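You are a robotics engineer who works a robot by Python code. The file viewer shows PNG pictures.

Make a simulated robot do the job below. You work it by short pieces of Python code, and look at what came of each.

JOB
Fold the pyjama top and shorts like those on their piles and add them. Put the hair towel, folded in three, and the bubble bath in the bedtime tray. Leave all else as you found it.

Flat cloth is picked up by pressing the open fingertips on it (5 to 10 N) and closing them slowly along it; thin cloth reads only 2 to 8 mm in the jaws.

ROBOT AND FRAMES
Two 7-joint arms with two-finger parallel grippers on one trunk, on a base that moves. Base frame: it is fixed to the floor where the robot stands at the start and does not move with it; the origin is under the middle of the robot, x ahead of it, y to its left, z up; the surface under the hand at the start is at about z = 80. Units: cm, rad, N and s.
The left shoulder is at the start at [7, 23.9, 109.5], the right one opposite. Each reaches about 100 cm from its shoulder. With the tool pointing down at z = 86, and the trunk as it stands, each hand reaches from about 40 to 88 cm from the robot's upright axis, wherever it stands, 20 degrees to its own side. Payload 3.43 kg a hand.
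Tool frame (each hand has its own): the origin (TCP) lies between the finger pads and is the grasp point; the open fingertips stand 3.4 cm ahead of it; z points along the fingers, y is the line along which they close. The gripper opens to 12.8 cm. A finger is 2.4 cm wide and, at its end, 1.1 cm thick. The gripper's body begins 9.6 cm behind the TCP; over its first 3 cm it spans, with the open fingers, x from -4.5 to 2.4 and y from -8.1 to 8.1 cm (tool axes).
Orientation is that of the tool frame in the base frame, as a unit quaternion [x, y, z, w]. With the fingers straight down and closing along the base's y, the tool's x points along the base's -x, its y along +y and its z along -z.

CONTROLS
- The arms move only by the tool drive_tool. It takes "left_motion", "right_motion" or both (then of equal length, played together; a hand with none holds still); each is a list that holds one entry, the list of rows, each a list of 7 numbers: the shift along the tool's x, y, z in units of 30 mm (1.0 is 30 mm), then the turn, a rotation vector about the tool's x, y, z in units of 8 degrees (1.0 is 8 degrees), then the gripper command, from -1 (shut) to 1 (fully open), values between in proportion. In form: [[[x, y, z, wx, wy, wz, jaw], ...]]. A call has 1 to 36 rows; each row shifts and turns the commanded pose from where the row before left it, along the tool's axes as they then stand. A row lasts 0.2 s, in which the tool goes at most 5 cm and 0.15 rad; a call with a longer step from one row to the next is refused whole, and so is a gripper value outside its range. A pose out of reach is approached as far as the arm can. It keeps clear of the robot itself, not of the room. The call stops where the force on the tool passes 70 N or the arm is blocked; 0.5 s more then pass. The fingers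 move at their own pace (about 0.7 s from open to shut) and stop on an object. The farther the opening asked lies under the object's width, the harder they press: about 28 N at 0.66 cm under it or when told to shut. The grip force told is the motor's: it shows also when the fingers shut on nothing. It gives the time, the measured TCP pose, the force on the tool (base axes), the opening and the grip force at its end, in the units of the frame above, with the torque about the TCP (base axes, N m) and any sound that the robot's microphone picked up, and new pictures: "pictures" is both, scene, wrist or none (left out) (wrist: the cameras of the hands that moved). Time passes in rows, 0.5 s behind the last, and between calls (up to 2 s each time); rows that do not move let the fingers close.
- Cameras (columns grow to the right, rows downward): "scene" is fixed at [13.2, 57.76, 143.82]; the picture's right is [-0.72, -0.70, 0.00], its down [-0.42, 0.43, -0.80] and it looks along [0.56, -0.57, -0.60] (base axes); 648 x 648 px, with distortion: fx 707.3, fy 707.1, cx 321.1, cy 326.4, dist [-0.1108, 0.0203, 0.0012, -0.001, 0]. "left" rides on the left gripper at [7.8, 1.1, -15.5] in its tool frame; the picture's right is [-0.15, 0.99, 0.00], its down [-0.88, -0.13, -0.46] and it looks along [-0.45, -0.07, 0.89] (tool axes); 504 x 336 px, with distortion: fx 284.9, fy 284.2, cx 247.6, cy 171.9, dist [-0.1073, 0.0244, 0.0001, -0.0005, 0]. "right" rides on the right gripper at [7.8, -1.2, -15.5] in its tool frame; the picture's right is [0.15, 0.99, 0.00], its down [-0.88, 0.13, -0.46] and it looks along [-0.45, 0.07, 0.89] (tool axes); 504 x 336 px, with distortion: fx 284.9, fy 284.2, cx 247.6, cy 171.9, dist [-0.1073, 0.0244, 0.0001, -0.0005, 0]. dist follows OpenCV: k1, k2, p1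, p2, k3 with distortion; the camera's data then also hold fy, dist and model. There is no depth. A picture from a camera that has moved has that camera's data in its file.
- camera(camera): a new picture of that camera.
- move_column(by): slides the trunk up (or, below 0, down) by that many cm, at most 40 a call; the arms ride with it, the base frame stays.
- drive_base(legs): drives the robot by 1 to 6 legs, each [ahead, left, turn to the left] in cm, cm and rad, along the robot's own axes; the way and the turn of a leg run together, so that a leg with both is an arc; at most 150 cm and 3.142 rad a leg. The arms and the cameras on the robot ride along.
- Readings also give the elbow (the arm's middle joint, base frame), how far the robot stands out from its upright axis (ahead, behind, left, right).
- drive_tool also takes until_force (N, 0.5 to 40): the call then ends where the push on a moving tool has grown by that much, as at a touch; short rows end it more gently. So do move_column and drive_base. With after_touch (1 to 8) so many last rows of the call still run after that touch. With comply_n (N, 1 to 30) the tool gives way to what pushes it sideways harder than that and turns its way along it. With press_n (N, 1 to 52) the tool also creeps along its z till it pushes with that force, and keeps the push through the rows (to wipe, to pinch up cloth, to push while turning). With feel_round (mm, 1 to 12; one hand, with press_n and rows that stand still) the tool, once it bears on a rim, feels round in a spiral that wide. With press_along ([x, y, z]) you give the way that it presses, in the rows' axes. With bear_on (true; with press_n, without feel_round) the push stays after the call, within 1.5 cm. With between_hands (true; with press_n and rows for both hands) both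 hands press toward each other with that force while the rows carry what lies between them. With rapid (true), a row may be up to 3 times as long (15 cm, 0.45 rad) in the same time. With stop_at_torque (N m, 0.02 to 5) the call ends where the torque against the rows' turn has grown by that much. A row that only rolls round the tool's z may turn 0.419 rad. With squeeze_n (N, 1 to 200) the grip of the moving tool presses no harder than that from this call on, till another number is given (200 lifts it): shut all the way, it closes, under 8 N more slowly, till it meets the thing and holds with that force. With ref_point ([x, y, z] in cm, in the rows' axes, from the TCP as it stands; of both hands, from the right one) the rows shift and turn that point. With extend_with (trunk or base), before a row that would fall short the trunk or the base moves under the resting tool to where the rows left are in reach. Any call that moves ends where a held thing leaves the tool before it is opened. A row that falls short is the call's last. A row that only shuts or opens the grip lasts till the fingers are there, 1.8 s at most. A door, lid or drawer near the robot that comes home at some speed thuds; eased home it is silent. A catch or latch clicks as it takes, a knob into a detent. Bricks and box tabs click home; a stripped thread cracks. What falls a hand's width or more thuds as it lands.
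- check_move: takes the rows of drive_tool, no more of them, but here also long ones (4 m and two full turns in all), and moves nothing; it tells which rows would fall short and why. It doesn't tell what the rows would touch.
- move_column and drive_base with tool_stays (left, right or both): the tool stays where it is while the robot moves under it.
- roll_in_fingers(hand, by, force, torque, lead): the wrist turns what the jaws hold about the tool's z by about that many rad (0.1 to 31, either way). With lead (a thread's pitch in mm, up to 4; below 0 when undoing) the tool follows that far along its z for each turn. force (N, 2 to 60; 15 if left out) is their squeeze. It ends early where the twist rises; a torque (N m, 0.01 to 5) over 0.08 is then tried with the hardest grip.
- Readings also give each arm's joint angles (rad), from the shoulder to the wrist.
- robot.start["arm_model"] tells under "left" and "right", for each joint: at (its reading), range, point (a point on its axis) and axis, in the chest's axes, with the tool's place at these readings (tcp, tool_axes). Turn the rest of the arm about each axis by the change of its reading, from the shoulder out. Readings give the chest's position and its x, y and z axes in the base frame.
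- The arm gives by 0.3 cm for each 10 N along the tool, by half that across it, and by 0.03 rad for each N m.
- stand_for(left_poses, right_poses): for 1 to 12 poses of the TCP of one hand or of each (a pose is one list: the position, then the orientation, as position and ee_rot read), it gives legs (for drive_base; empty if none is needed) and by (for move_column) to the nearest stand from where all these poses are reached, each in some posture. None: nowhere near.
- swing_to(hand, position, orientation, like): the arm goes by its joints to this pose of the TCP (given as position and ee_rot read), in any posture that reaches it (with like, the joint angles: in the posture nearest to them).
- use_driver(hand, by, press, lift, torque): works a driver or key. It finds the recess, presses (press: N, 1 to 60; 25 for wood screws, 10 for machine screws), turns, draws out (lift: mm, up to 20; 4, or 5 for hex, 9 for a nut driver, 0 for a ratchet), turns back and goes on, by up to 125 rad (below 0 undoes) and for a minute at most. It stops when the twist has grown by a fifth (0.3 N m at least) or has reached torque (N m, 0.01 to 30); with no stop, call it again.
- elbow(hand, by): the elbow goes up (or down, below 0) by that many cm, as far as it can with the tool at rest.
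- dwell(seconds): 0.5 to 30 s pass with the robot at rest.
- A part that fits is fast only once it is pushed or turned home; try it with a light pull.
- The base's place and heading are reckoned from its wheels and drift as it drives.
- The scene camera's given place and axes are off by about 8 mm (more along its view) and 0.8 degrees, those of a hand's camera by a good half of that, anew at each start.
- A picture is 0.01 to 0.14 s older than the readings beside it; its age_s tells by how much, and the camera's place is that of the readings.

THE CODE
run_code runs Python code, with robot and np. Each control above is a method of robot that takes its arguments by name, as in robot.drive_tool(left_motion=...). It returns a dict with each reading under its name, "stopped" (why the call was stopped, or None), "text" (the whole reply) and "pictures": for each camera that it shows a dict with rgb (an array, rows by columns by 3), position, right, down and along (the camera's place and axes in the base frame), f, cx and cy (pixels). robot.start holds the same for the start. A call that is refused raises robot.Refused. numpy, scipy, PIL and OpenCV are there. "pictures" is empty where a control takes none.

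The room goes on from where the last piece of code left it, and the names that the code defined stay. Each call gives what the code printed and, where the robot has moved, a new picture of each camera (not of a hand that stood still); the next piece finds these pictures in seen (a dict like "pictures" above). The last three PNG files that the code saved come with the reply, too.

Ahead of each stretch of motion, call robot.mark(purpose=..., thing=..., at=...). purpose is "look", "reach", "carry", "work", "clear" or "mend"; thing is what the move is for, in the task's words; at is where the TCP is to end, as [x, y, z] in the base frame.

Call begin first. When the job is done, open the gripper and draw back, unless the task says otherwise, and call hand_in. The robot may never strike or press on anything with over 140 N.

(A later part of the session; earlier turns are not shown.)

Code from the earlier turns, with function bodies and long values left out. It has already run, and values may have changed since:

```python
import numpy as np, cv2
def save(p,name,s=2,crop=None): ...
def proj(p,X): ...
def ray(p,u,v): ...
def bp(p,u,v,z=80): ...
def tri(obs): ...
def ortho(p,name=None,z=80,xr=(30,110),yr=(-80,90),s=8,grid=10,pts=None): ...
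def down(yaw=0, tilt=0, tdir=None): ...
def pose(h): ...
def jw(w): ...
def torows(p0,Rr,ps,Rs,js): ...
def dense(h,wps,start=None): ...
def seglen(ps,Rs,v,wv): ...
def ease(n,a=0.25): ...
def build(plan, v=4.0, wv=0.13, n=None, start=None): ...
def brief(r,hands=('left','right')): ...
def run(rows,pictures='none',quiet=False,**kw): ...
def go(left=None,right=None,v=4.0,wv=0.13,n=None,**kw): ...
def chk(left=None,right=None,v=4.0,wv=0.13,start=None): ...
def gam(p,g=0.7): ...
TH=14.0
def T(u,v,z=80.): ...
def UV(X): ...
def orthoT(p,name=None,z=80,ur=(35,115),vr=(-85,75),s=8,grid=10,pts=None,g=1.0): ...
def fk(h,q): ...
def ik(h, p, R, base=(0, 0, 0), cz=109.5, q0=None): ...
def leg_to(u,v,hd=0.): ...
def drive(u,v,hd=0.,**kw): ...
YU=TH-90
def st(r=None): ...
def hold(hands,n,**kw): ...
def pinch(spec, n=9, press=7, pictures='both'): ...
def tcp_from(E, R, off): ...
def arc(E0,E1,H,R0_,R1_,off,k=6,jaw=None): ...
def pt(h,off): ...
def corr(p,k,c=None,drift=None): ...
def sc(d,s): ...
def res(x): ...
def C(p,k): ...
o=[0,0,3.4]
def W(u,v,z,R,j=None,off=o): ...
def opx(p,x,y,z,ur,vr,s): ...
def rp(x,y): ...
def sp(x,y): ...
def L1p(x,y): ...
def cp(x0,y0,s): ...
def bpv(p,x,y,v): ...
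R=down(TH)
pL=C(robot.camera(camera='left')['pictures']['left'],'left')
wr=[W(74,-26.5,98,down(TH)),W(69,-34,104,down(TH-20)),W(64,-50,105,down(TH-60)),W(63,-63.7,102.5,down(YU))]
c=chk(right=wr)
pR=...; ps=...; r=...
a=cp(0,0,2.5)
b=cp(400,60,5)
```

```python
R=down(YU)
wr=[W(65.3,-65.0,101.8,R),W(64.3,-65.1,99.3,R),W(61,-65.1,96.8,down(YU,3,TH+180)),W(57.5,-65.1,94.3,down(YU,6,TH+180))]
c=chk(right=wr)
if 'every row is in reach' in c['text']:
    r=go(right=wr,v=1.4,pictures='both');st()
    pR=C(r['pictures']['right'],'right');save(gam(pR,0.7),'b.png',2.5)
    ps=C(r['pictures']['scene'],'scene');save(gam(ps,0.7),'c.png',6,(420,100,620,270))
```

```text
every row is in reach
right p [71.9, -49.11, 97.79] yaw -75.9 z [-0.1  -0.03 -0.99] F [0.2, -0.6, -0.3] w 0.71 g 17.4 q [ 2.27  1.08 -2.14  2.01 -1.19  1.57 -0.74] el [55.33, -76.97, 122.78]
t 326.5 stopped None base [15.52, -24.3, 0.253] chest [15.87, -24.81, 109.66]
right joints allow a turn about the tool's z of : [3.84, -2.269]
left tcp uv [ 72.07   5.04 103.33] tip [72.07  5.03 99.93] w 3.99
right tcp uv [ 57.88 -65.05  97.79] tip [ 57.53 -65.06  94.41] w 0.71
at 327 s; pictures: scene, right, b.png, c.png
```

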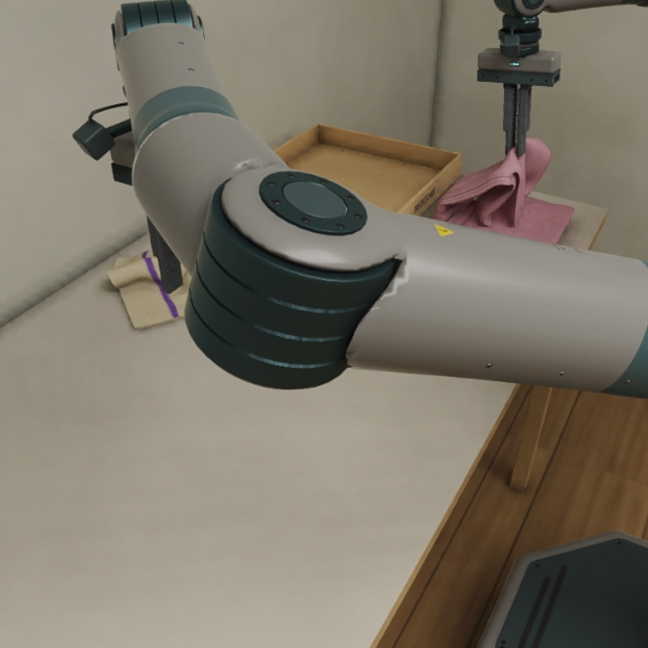

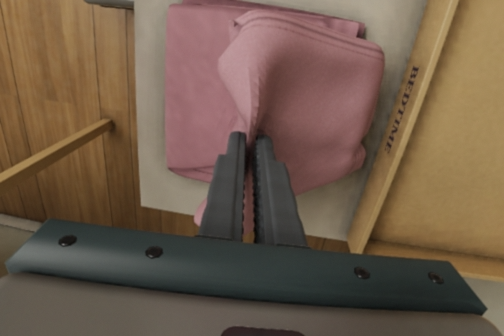

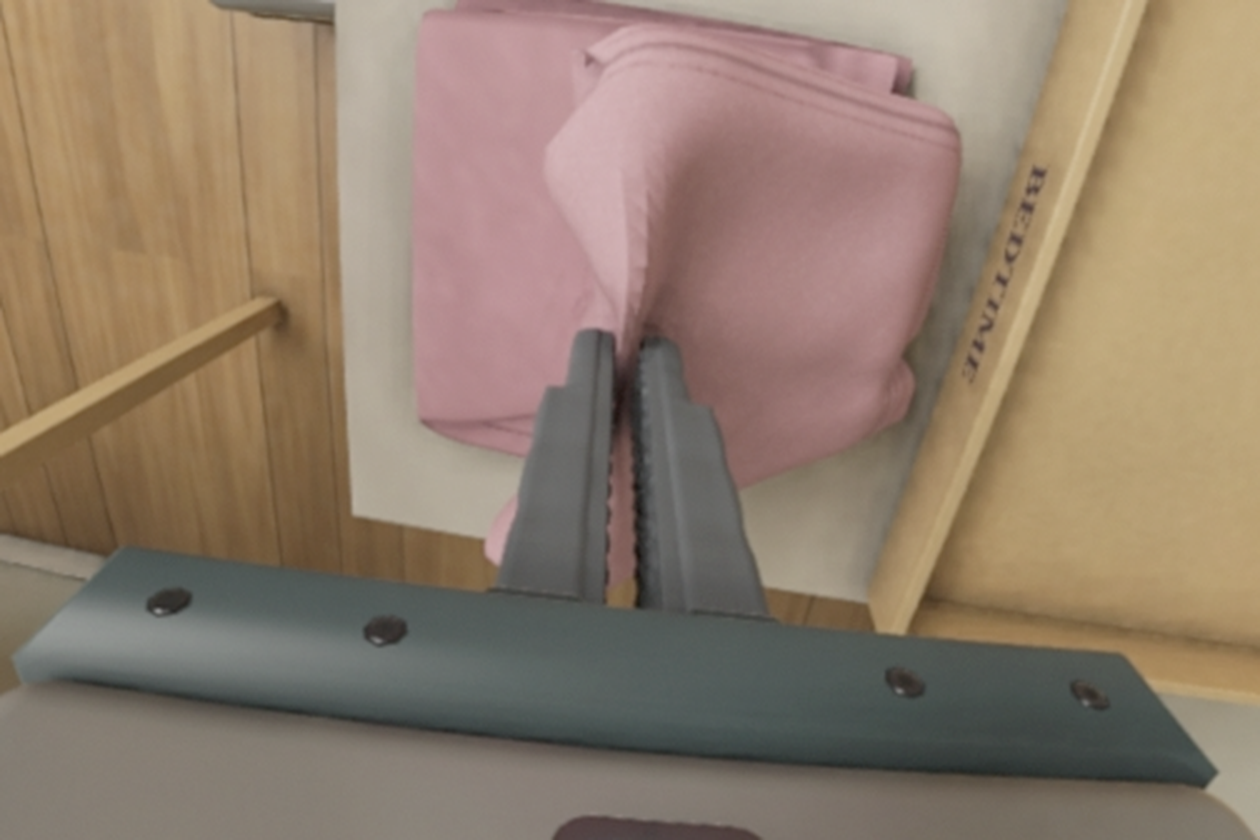

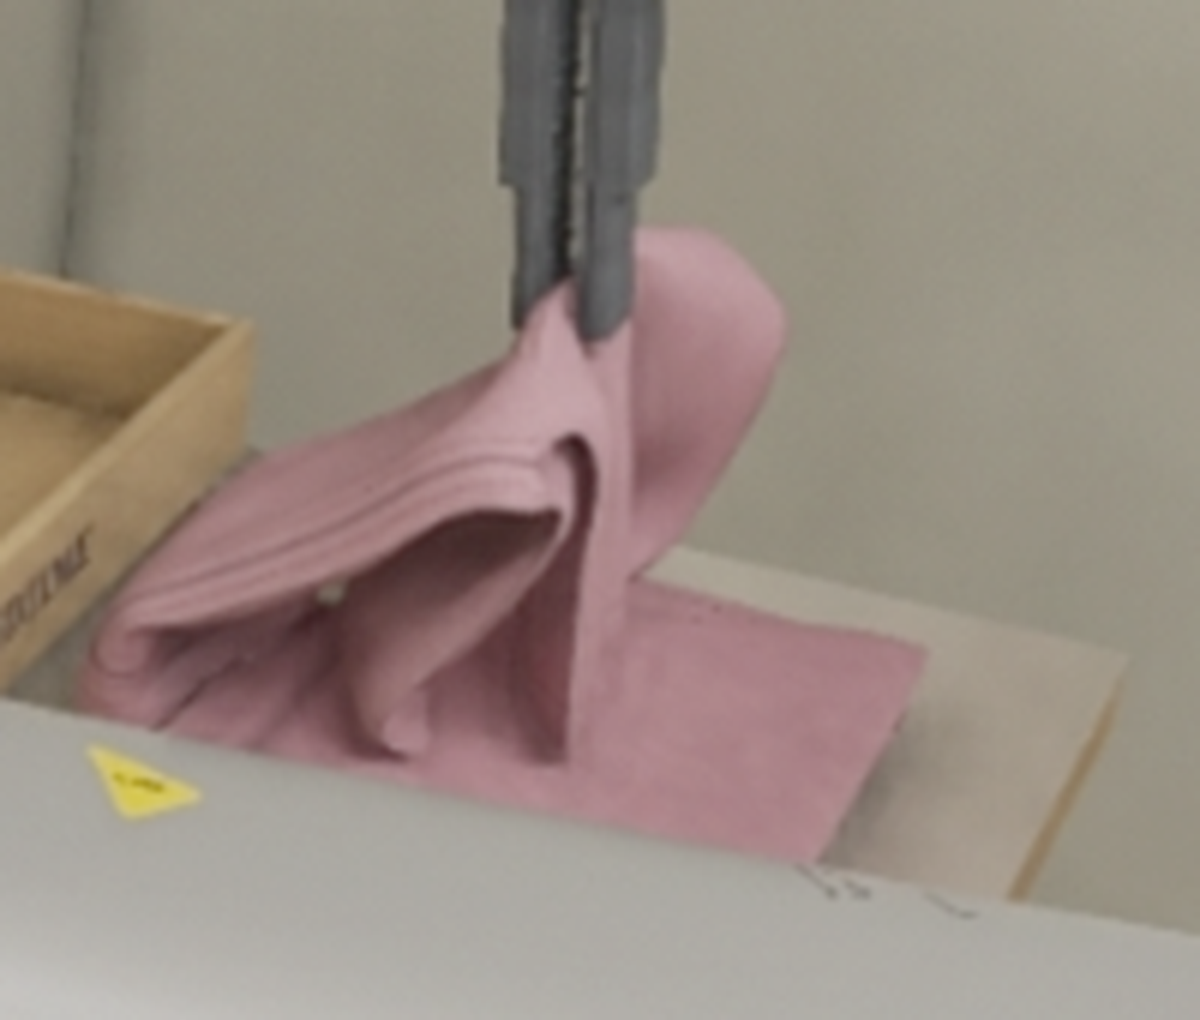

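```python
robot.mark(purpose='mend',thing='pyjama shorts: waistband tucked under',at=[float(x) for x in T(68.5,-65,103)])
wr=[W(60,-65.1,100,down(YU,6,TH+180)),W(63,-65.1,105.5,down(YU,8,TH+180)),W(68,-65.1,105,down(YU,12,TH+180)),W(68.3,-65.1,101.5,down(YU,14,TH+180))]
c=chk(right=wr)
if 'every row is in reach' in c['text']:
    r=go(right=wr,v=1.8,pictures='both');st()
    pR=C(r['pictures']['right'],'right');save(gam(pR,0.7),'b.png',2.5)
    ps=C(r['pictures']['scene'],'scene');save(gam(ps,0.7),'c.png',6,(390,70,590,250))
```

```text
every row is in reach
right p [82.71, -46.43, 105.01] yaw -75.7 z [-0.22 -0.06 -0.97] F [-0.2, 0.5, -1.2] w 0.68 g 17.1 q [ 2.19  0.79 -2.09  1.44 -1.03  1.77 -1.02] el [61.39, -66.89, 126.79]
t 329.9 stopped None base [15.52, -24.3, 0.253] chest [15.87, -24.68, 109.45]
right joints allow a turn about the tool's z of : [4.189, -2.094]
left tcp uv [ 72.06   5.08 103.33] tip [72.06  5.07 99.93] w 3.99
right tcp uv [ 69.02 -65.06 105.01] tip [ 68.24 -65.07 101.7 ] w 0.68
at 330 s; pictures: scene, right, b.png, c.png
```

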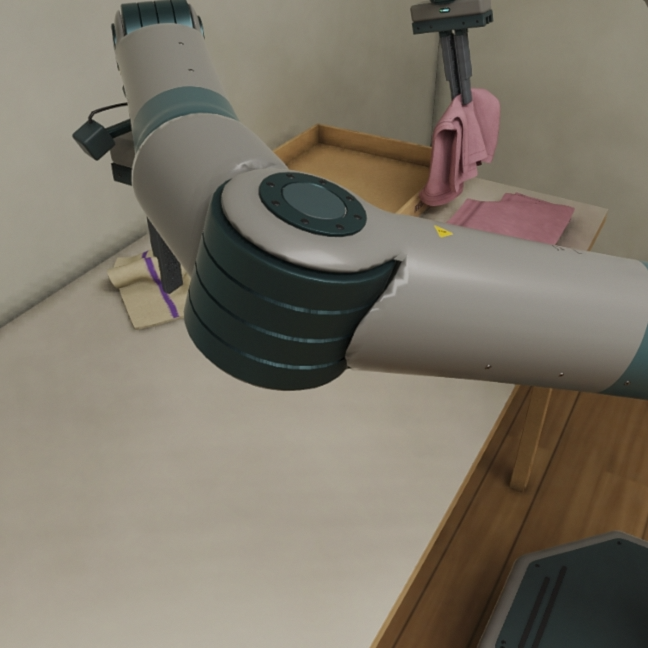

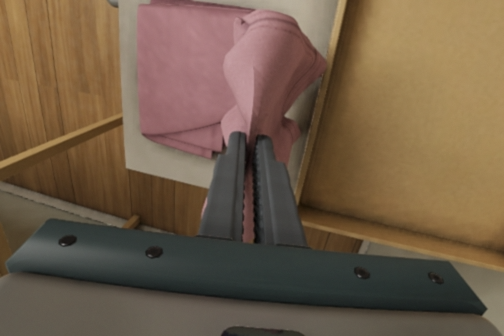

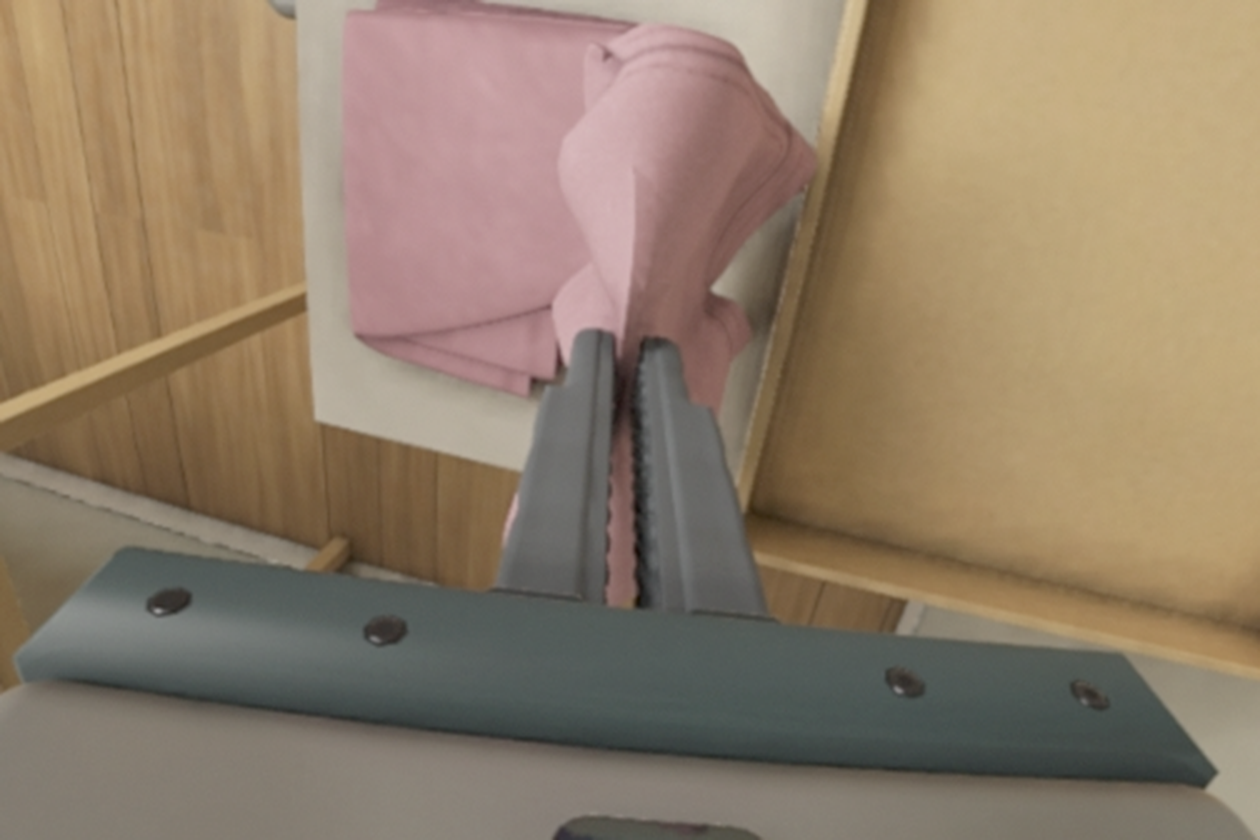

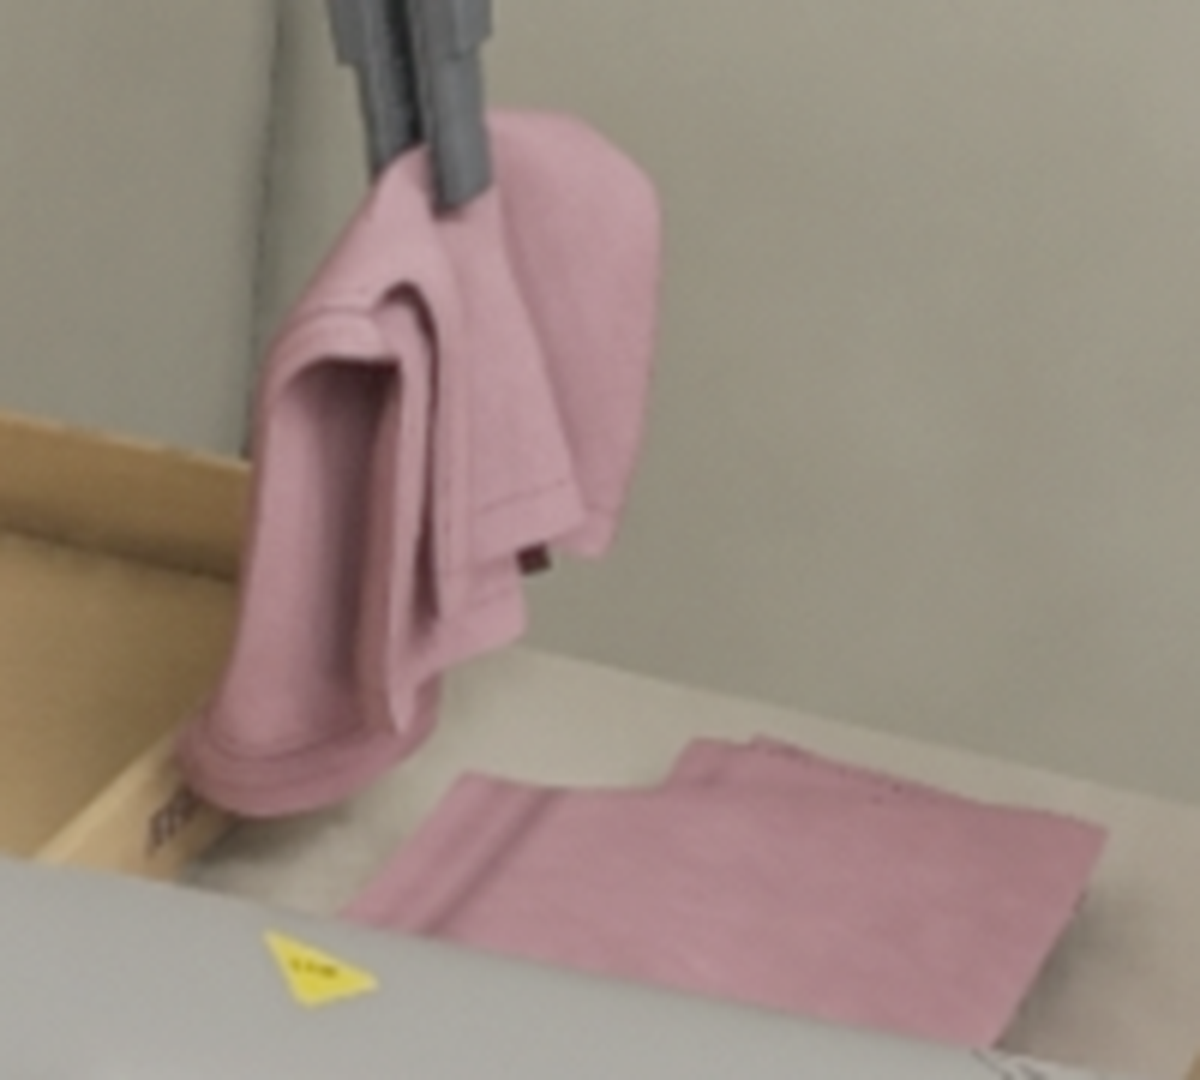

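```python
robot.mark(purpose='carry',thing='pyjama shorts onto their pile',at=[float(x) for x in T(50,-65,88.5)])
R=down(YU,14,TH+180)
wr=[W(66.6,-65.0,98.6,R),W(62.5,-64.9,97.6,R),W(57,-64.8,95,R)]
c=chk(right=wr)
if 'every row is in reach' in c['text']:
    r=go(right=wr,v=1.4,pictures='both');st()
    pR=C(r['pictures']['right'],'right');save(gam(pR,0.7),'b.png',2.5)
    ps=C(r['pictures']['scene'],'scene');save(gam(ps,0.7),'c.png',6,(420,100,620,270))
```

```text
every row is in reach
right p [71.85, -48.93, 98.23] yaw -76.2 z [-0.25 -0.06 -0.97] F [0.2, 0.0, -0.9] w 0.68 g 17.3 q [ 2.25  1.01 -2.16  1.91 -1.07  1.64 -0.79] el [56.93, -74.97, 123.88]
t 332.8 stopped None base [15.52, -24.3, 0.253] chest [15.84, -24.68, 109.54]
right joints allow a turn about the tool's z of : [3.84, -2.269]
left tcp uv [ 72.07   5.04 103.33] tip [72.07  5.03 99.93] w 3.99
right tcp uv [ 57.88 -64.86  98.23] tip [ 57.02 -64.84  94.94] w 0.68
at 333 s; pictures: scene, right, b.png, c.png
```

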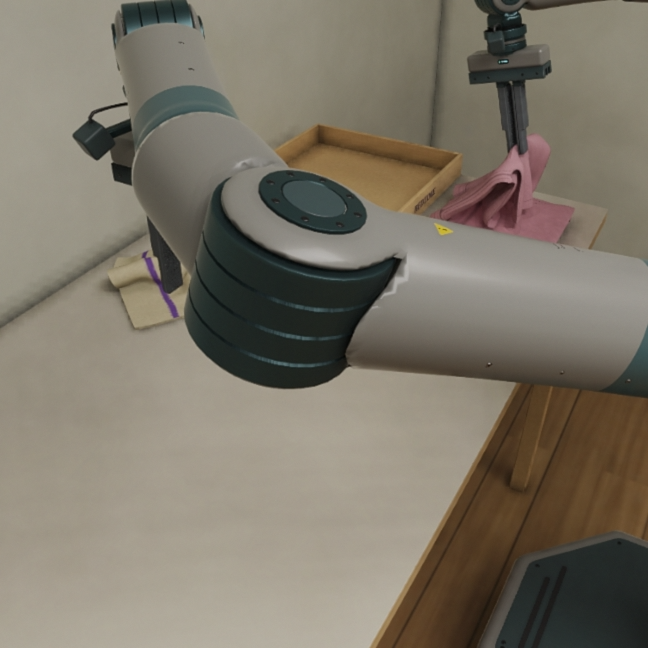

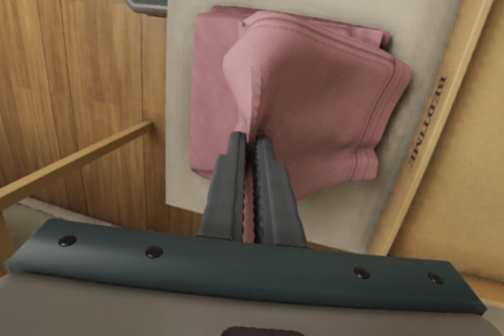

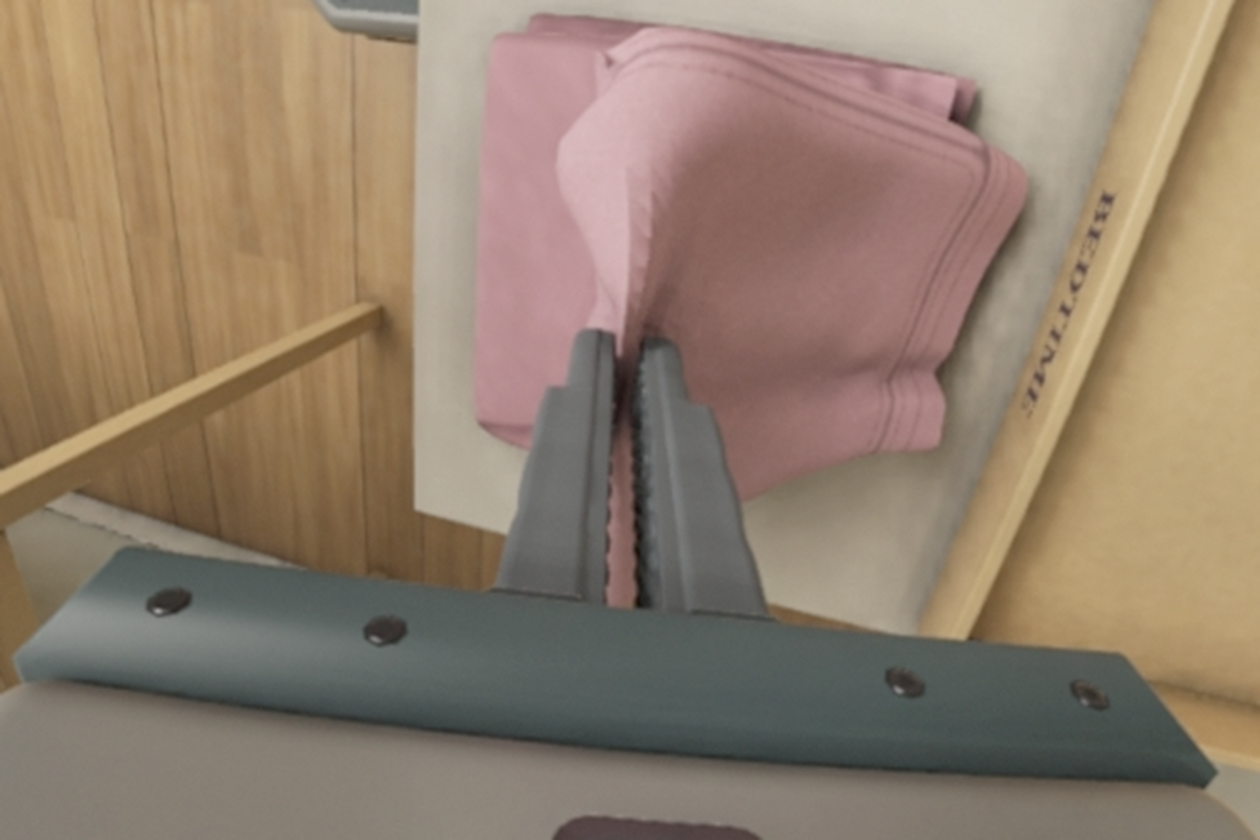

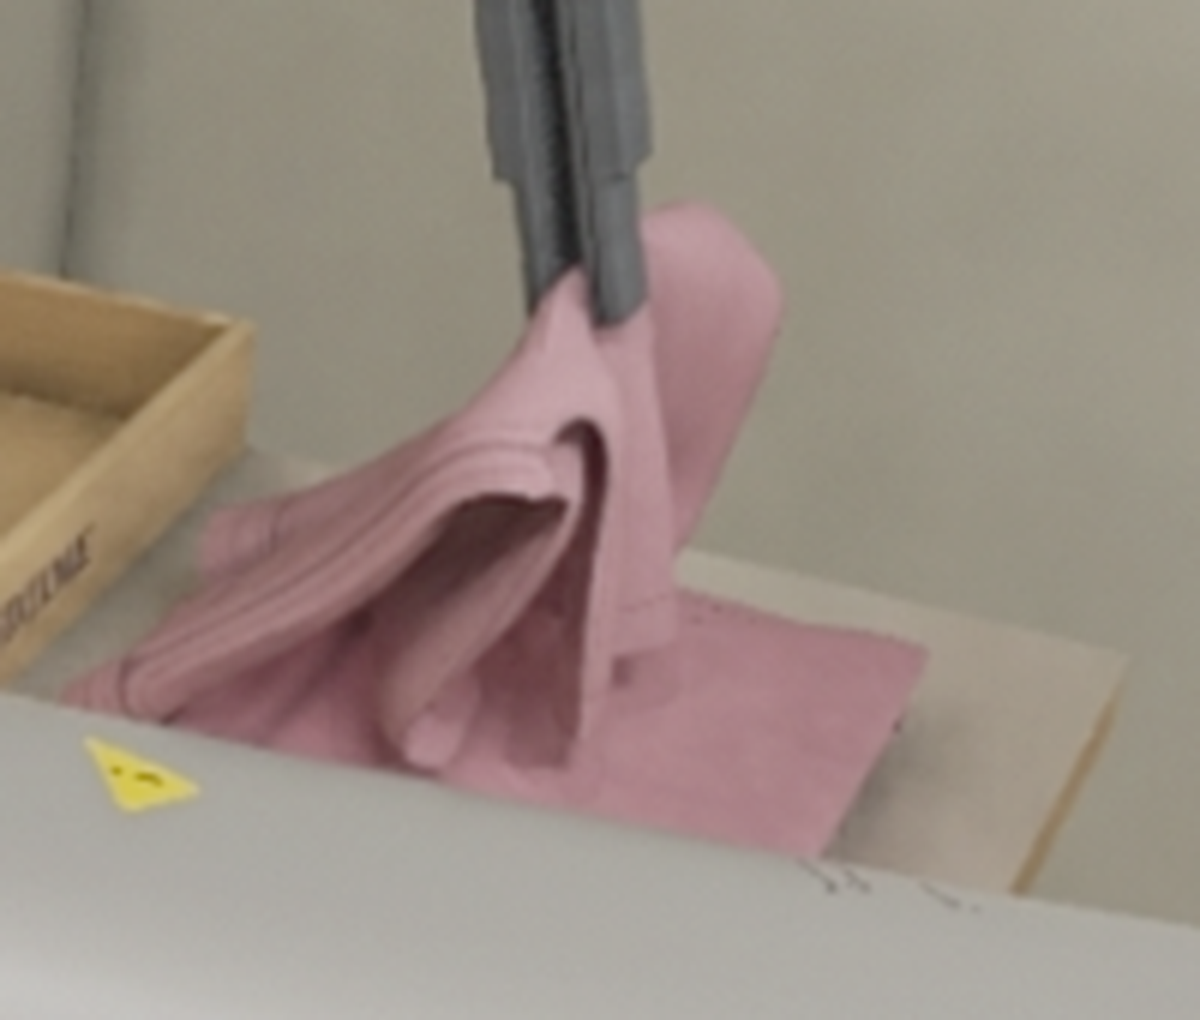

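```python
b=cp(420,100,6)
tp=proj(ps,pt('right',o)[None])[0];ob=np.array(b(575,320));print(tp,ob)
d=tp-ob
for nm,px,vs in (('outer leg inner corner',(570,765),(-58,-60,-62)),('mid hem',(675,640),(-64,-66,-68)),('mid2',(610,685),(-62,-64,-66)),('inner leg corner',(415,762),(-56,-58,-60)),('belly',(380,710),(-56,-58,-60)),('crotch',(575,490),(-55,-56)),('pile nr',(925,655),(-74.6,))):
    print(nm,[bpv(ps,*(np.array(b(*px))+d),v) for v in vs])
a=cp(0,0,2.5)
for nm,px,zs in (('wb +v',(1027,180),(82,83)),('wb -v',(940,448),(82,83,84)),('pile far corner',(955,80),(82.8,))):
    print(nm,[UV(bp(pR,*a(*px),z)) for z in zs])
```

```text
[514.34 150.82] [515.42 152.92]
outer leg inner corner [array([ 53.41, -58.  ,  84.52]), array([ 53.89, -60.  ,  83.45]), array([ 54.36, -62.  ,  82.38])]
mid hem [array([ 52.35, -64.  ,  86.2 ]), array([ 52.78, -66.  ,  85.21]), array([ 53.22, -68.  ,  84.23])]
mid2 [array([ 53.58, -62.  ,  85.27]), array([ 54.04, -64.  ,  84.25]), array([ 54.5 , -66.  ,  83.23])]
inner leg corner [array([ 57.41, -56.  ,  84.43]), array([ 57.96, -58.  ,  83.34]), array([ 58.52, -60.  ,  82.25])]
belly [array([ 58.65, -56.  ,  85.78]), array([ 59.23, -58.  ,  84.71]), array([ 59.81, -60.  ,  83.64])]
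crotch [array([ 53.8 , -55.  ,  94.27]), array([ 54.05, -56.  ,  93.81])]
pile nr [array([ 46.77, -74.6 ,  82.55])]
wb +v [array([ 69.82, -58.01,  82.  ]), array([ 69.53, -57.98,  83.  ])]
wb -v [array([ 70.21, -70.12,  82.  ]), array([ 69.92, -69.71,  83.  ]), array([ 69.62, -69.29,  84.  ])]
pile far corner [array([ 65.88, -55.  ,  82.8 ])]
at 333 s; pictures: none, as the robot has not moved
```

```python
wr=[W(59.5,-64.5,96.8,down(YU,11,TH+180)),W(62.3,-64.3,96.3,down(YU,8,TH+180)),W(60.3,-64.3,94.0,down(YU,5,TH+180)),W(55.5,-64.5,90.5,down(YU))]
c=chk(right=wr)
if 'every row is in reach' in c['text']:
    r=go(right=wr,v=1.3,pictures='both');st()
    pR=C(r['pictures']['right'],'right');save(gam(pR,0.7),'b.png',2.5)
    ps=C(r['pictures']['scene'],'scene');save(gam(ps,0.7),'c.png',6,(420,100,620,270))
```

```text
every row is in reach
right p [69.25, -49.03, 93.88] yaw -75.9 z [ 0. -0. -1.] F [0.3, 0.2, -0.2] w 0.68 g 16.5 q [ 2.22  1.17 -2.1   2.19 -1.34  1.49 -0.62] el [53.71, -79.1, 119.54]
t 336.4 stopped None base [15.52, -24.3, 0.253] chest [15.95, -24.71, 109.51]
right joints allow a turn about the tool's z of : [3.665, -2.269]
left tcp uv [ 72.07   5.03 103.33] tip [72.07  5.03 99.93] w 3.99
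right tcp uv [ 55.33 -64.33  93.88] tip [ 55.35 -64.33  90.48] w 0.68
at 336 s; pictures: scene, right, b.png, c.png
```

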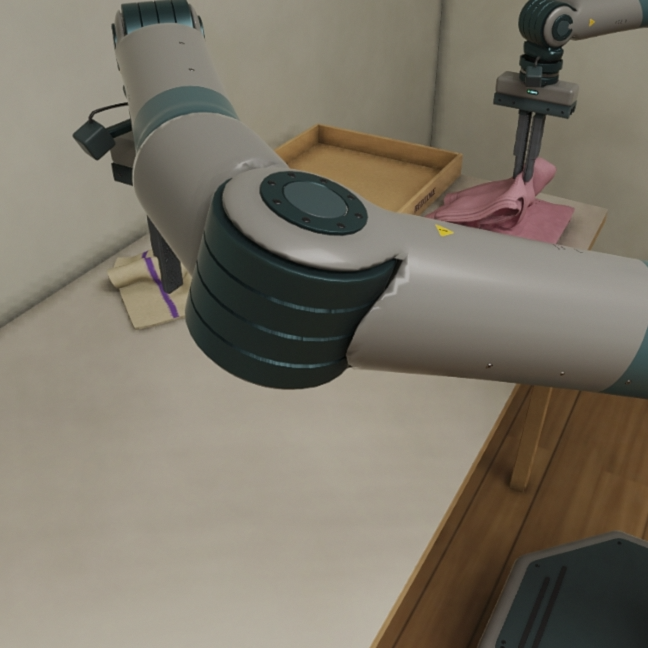

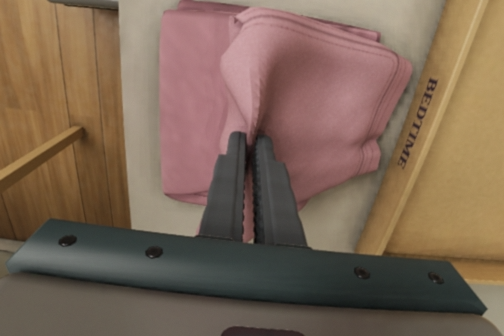

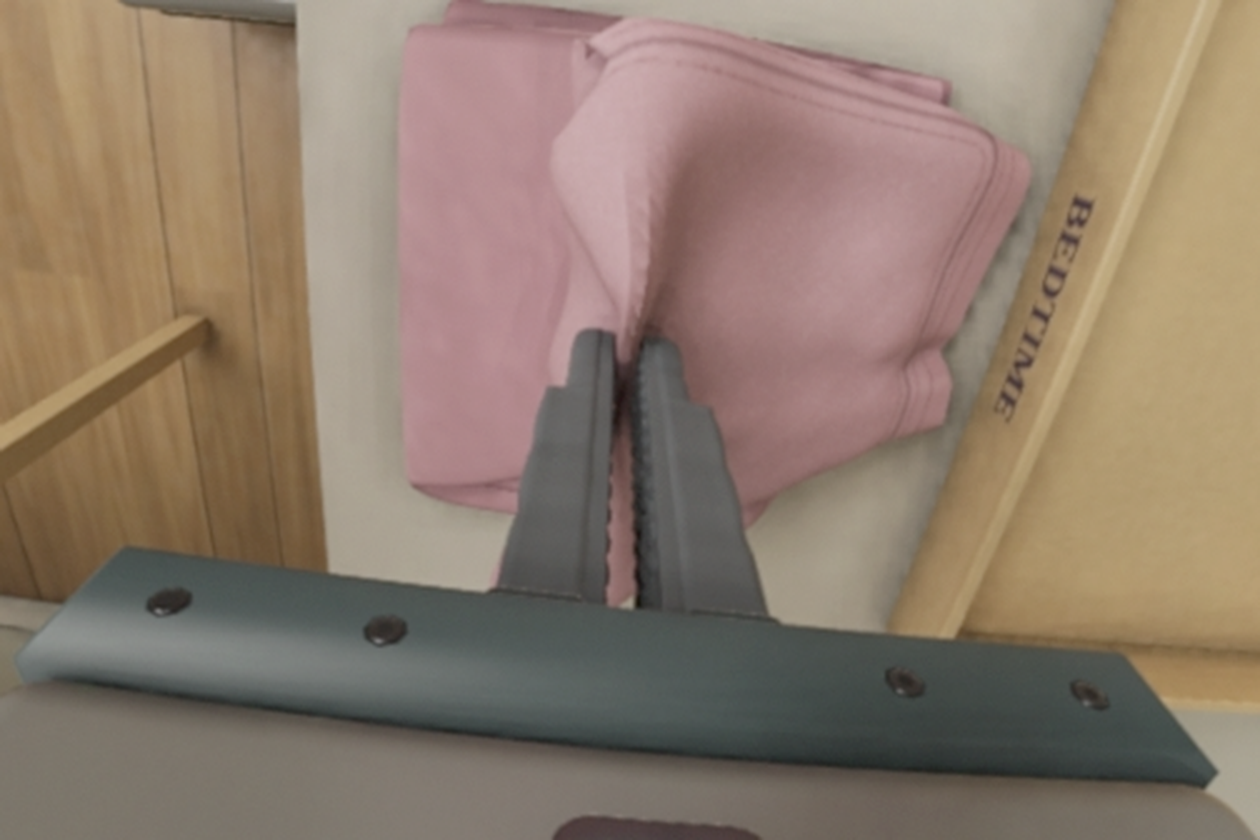

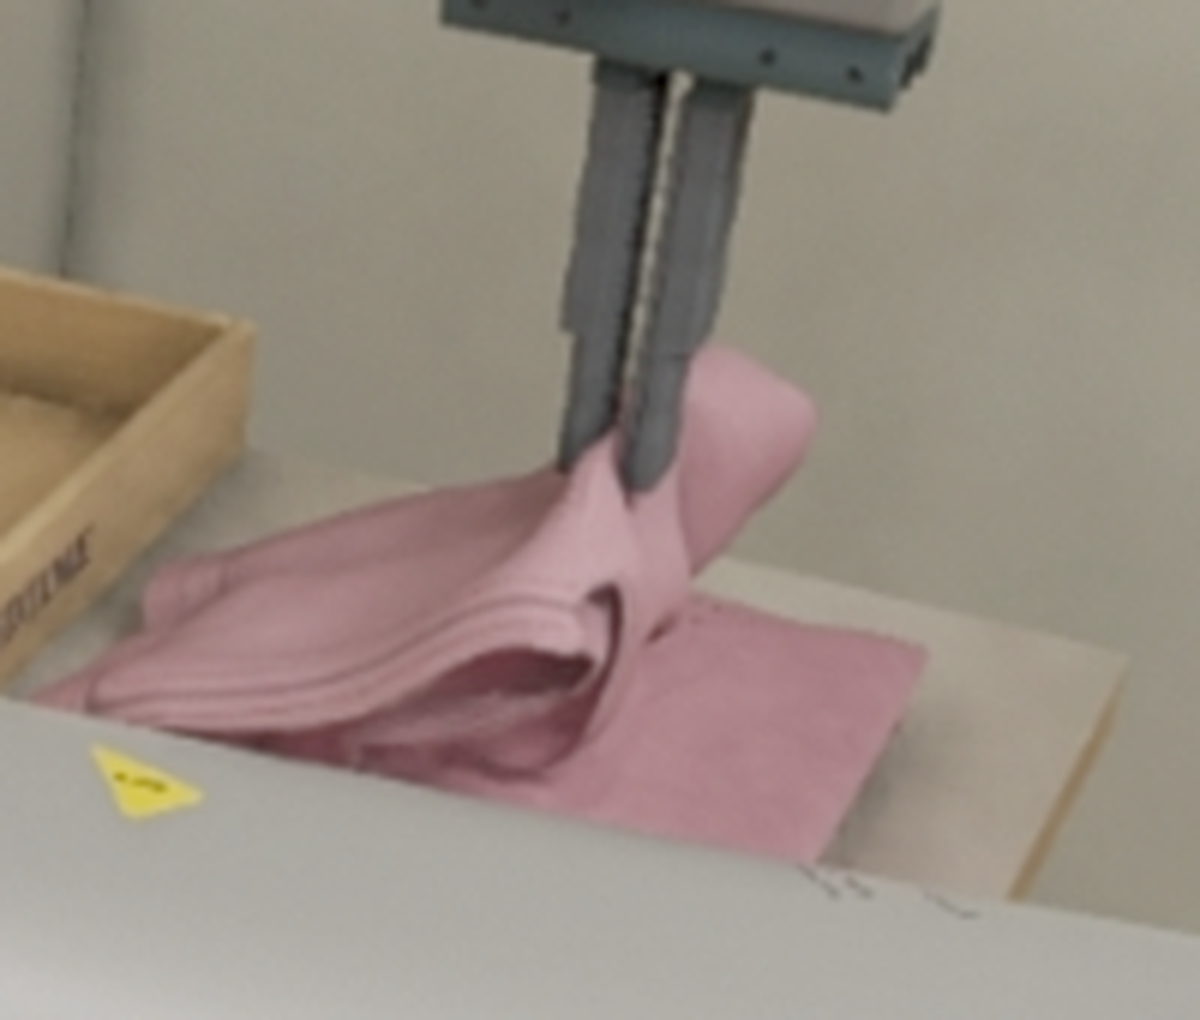

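```python
wr=[W(52.3,-64.6,87.8,down(YU,7,TH)),W(49.9,-64.8,85.2,down(YU,14,TH))]
c=chk(right=wr)
if 'every row is in reach' in c['text']:
    r=go(right=wr,v=1.3,pictures='both');st()
    pR=C(r['pictures']['right'],'right');save(gam(pR,0.7),'b.png',2.5)
    ps=C(r['pictures']['scene'],'scene');save(gam(ps,0.7),'c.png',6,(420,100,620,270))
    orthoT(pR,'a.png',z=83.5,ur=(40,78),vr=(-85,-48),s=22,grid=5,g=0.7)
```

```text
right hand would fall short: row 5 (row 5: joint 4 at its end (1 is at the shoulder); short by 0.8 cm and 0.017 rad; the last pose is in reach with the trunk moved by -10.0 cm; with extend_with the robot looks for a place from which the rows are in reach)
at 336 s; pictures: scene
```

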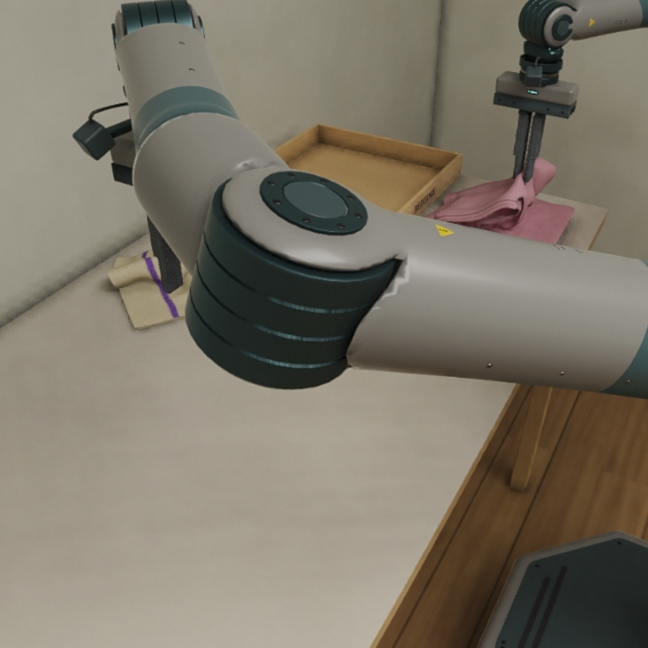

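```python
wr=[W(52.3,-64.6,87.8,down(YU,4,TH)),W(49.9,-64.8,85.2,down(YU,7,TH))]
c=chk(right=wr)
if 'every row is in reach' in c['text']:
    r=go(right=wr,v=1.3,pictures='both');st()
    pR=C(r['pictures']['right'],'right');save(gam(pR,0.7),'b.png',2.5)
    ps=C(r['pictures']['scene'],'scene');save(gam(ps,0.7),'c.png',6,(420,100,620,270))
    orthoT(pR,'a.png',z=83.5,ur=(40,78),vr=(-85,-48),s=22,grid=5,g=0.7)
```

```text
every row is in reach
right p [63.79, -50.93, 88.72] yaw -76.2 z [ 0.11  0.03 -0.99] F [0.0, 0.4, 0.2] w 0.68 g 16.0 q [ 2.16  1.35 -2.13  2.46 -1.59  1.44 -0.48] el [49.32, -83.45, 114.74]
t 338.6 stopped None base [15.52, -24.3, 0.253] chest [15.92, -24.73, 109.51]
right joints allow a turn about the tool's z of : [3.491, -2.443]
left tcp uv [ 72.06   5.04 103.34] tip [72.06  5.03 99.94] w 3.99
right tcp uv [ 49.57 -64.85  88.72] tip [ 49.97 -64.86  85.34] w 0.68
at 339 s; pictures: scene, right, b.png, c.png, a.png
```

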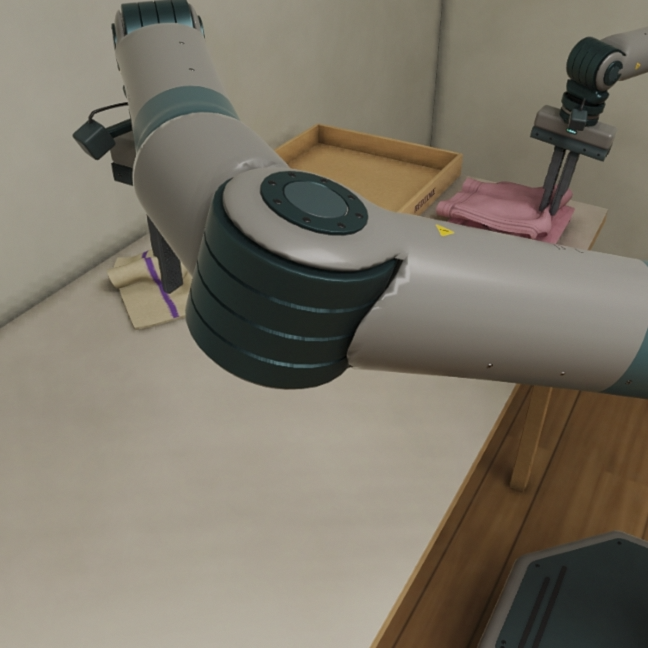

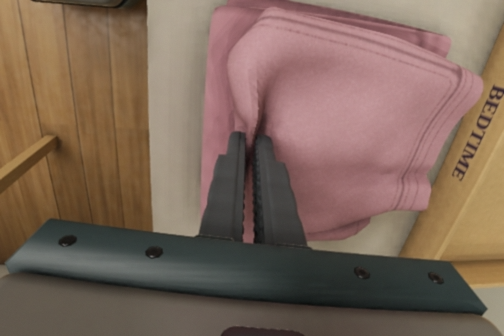

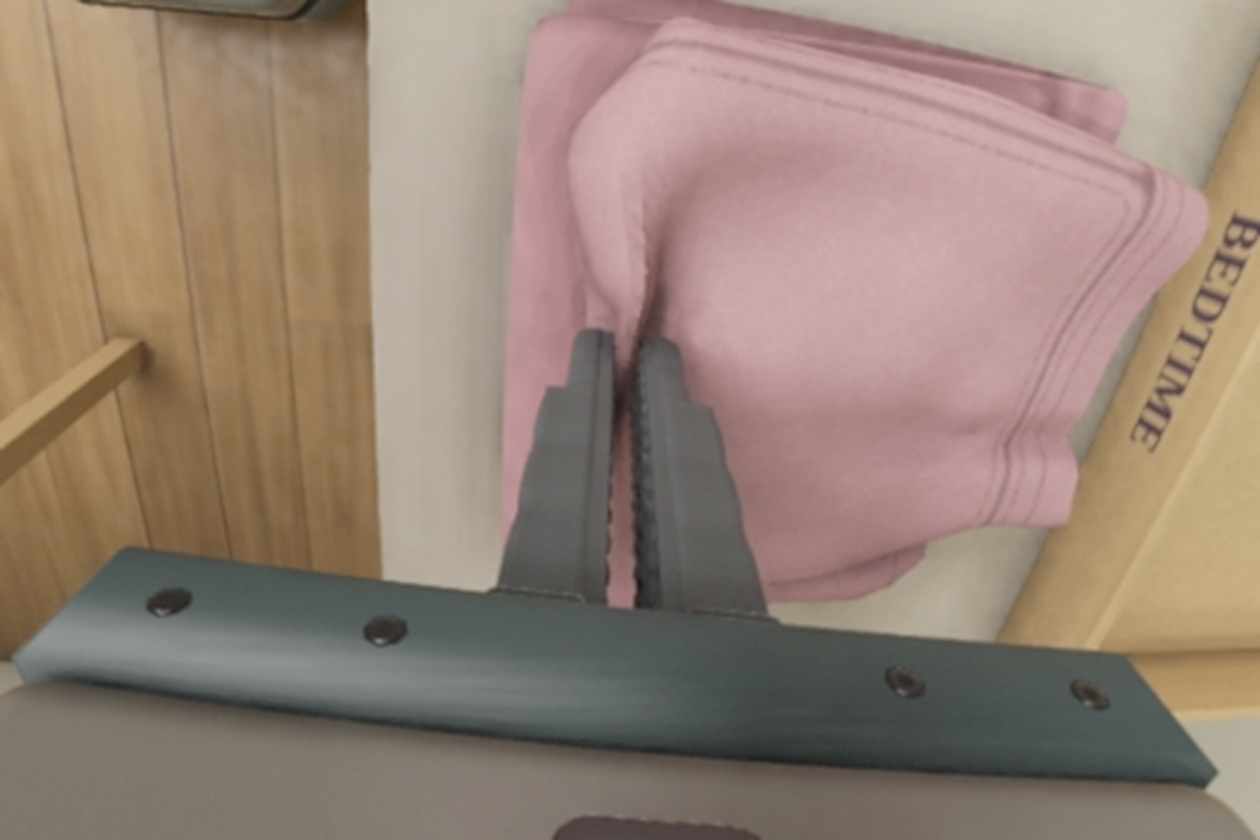

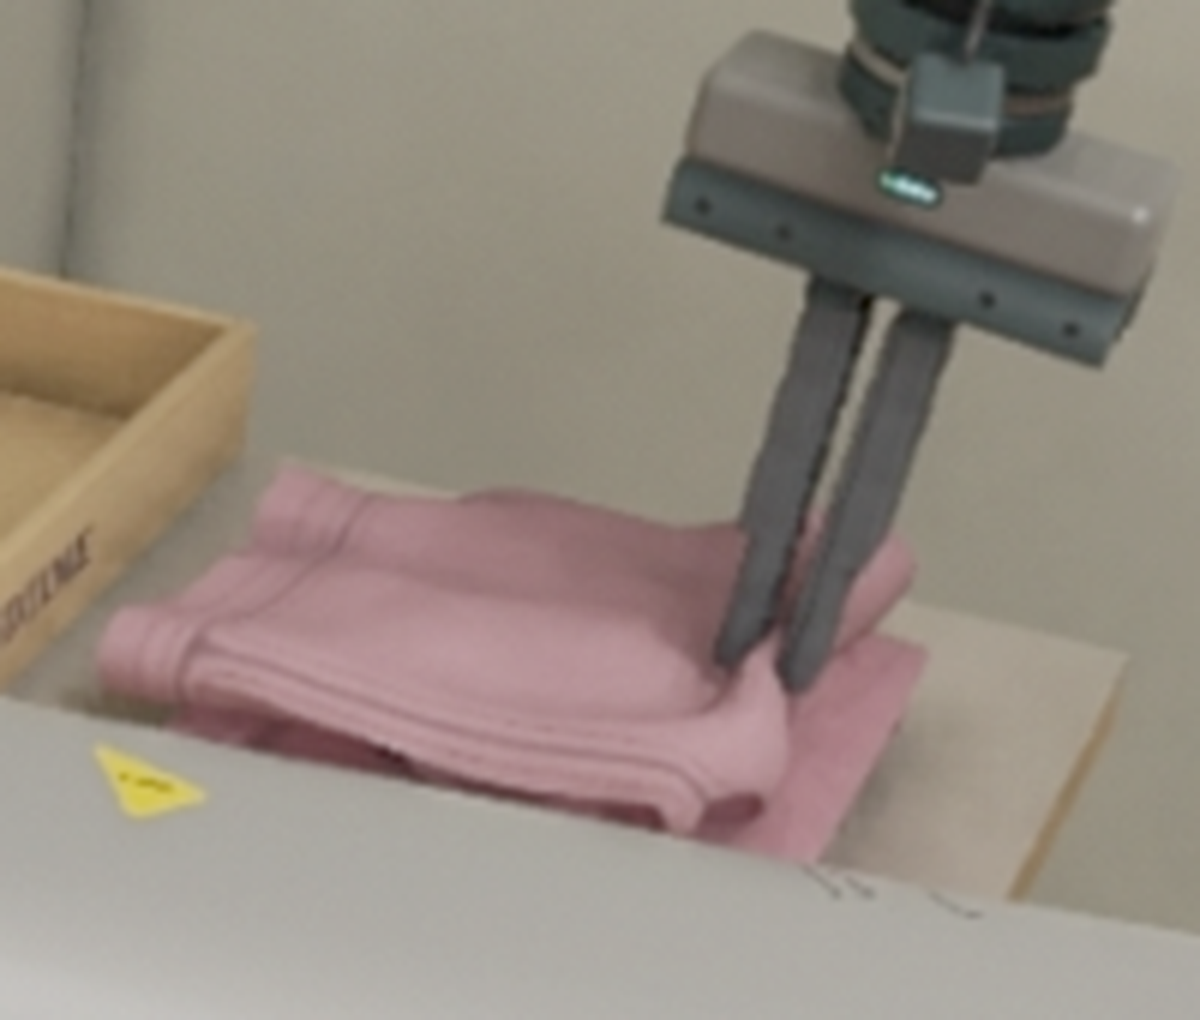

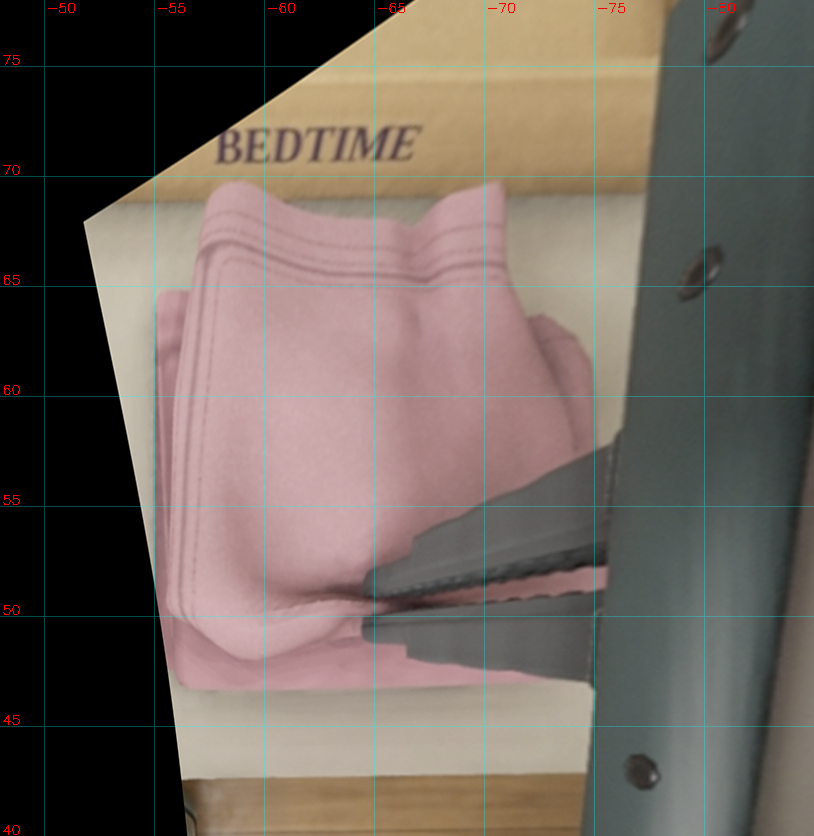

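```python
R=down(YU,4,TH)
wr=[W(48.4,-64.6,85.0,R)]
c=chk(right=wr)
if 'every row is in reach' in c['text']:
    go(right=wr,n=4,quiet=True)
    robot.mark(purpose='clear',thing='pyjama shorts',at=[float(x) for x in T(58,-60,103.4)])
    go(right=[W(48.4,-64.6,85.5,R,jw(3.5))],n=4,quiet=True)
    r=go(right=[W(48.8,-64.6,90,R,jw(4)),W(58,-62,100,down(YU),jw(4))],v=3,pictures='both');st()
    pR=C(r['pictures']['right'],'right');save(gam(pR,0.7),'b.png',2.5)
    ps=C(r['pictures']['scene'],'scene');save(gam(ps,0.7),'c.png',6,(420,100,620,270))
    orthoT(pR,'a.png',z=83.5,ur=(40,78),vr=(-85,-48),s=22,grid=5,g=0.7)
```

```text
every row is in reach
right p [71.53, -46.12, 103.5] yaw -75.8 z [ 0.    0.01 -1.  ] F [-0.4, 0.3, -0.2] w 4.03 g 0.1 q [ 2.31  1.05 -2.01  2.04 -1.16  1.61 -0.65] el [55.05, -75.99, 124.64]
t 343.2 stopped None base [15.52, -24.3, 0.251] chest [15.9, -24.75, 109.58]
right joints allow a turn about the tool's z of : [3.665, -2.443]
left tcp uv [ 72.05   5.05 103.34] tip [72.05  5.04 99.94] w 3.99
right tcp uv [ 58.25 -62.05 103.5 ] tip [ 58.26 -62.04 100.1 ] w 4.03
at 343 s; pictures: scene, right, b.png, c.png, a.png
```

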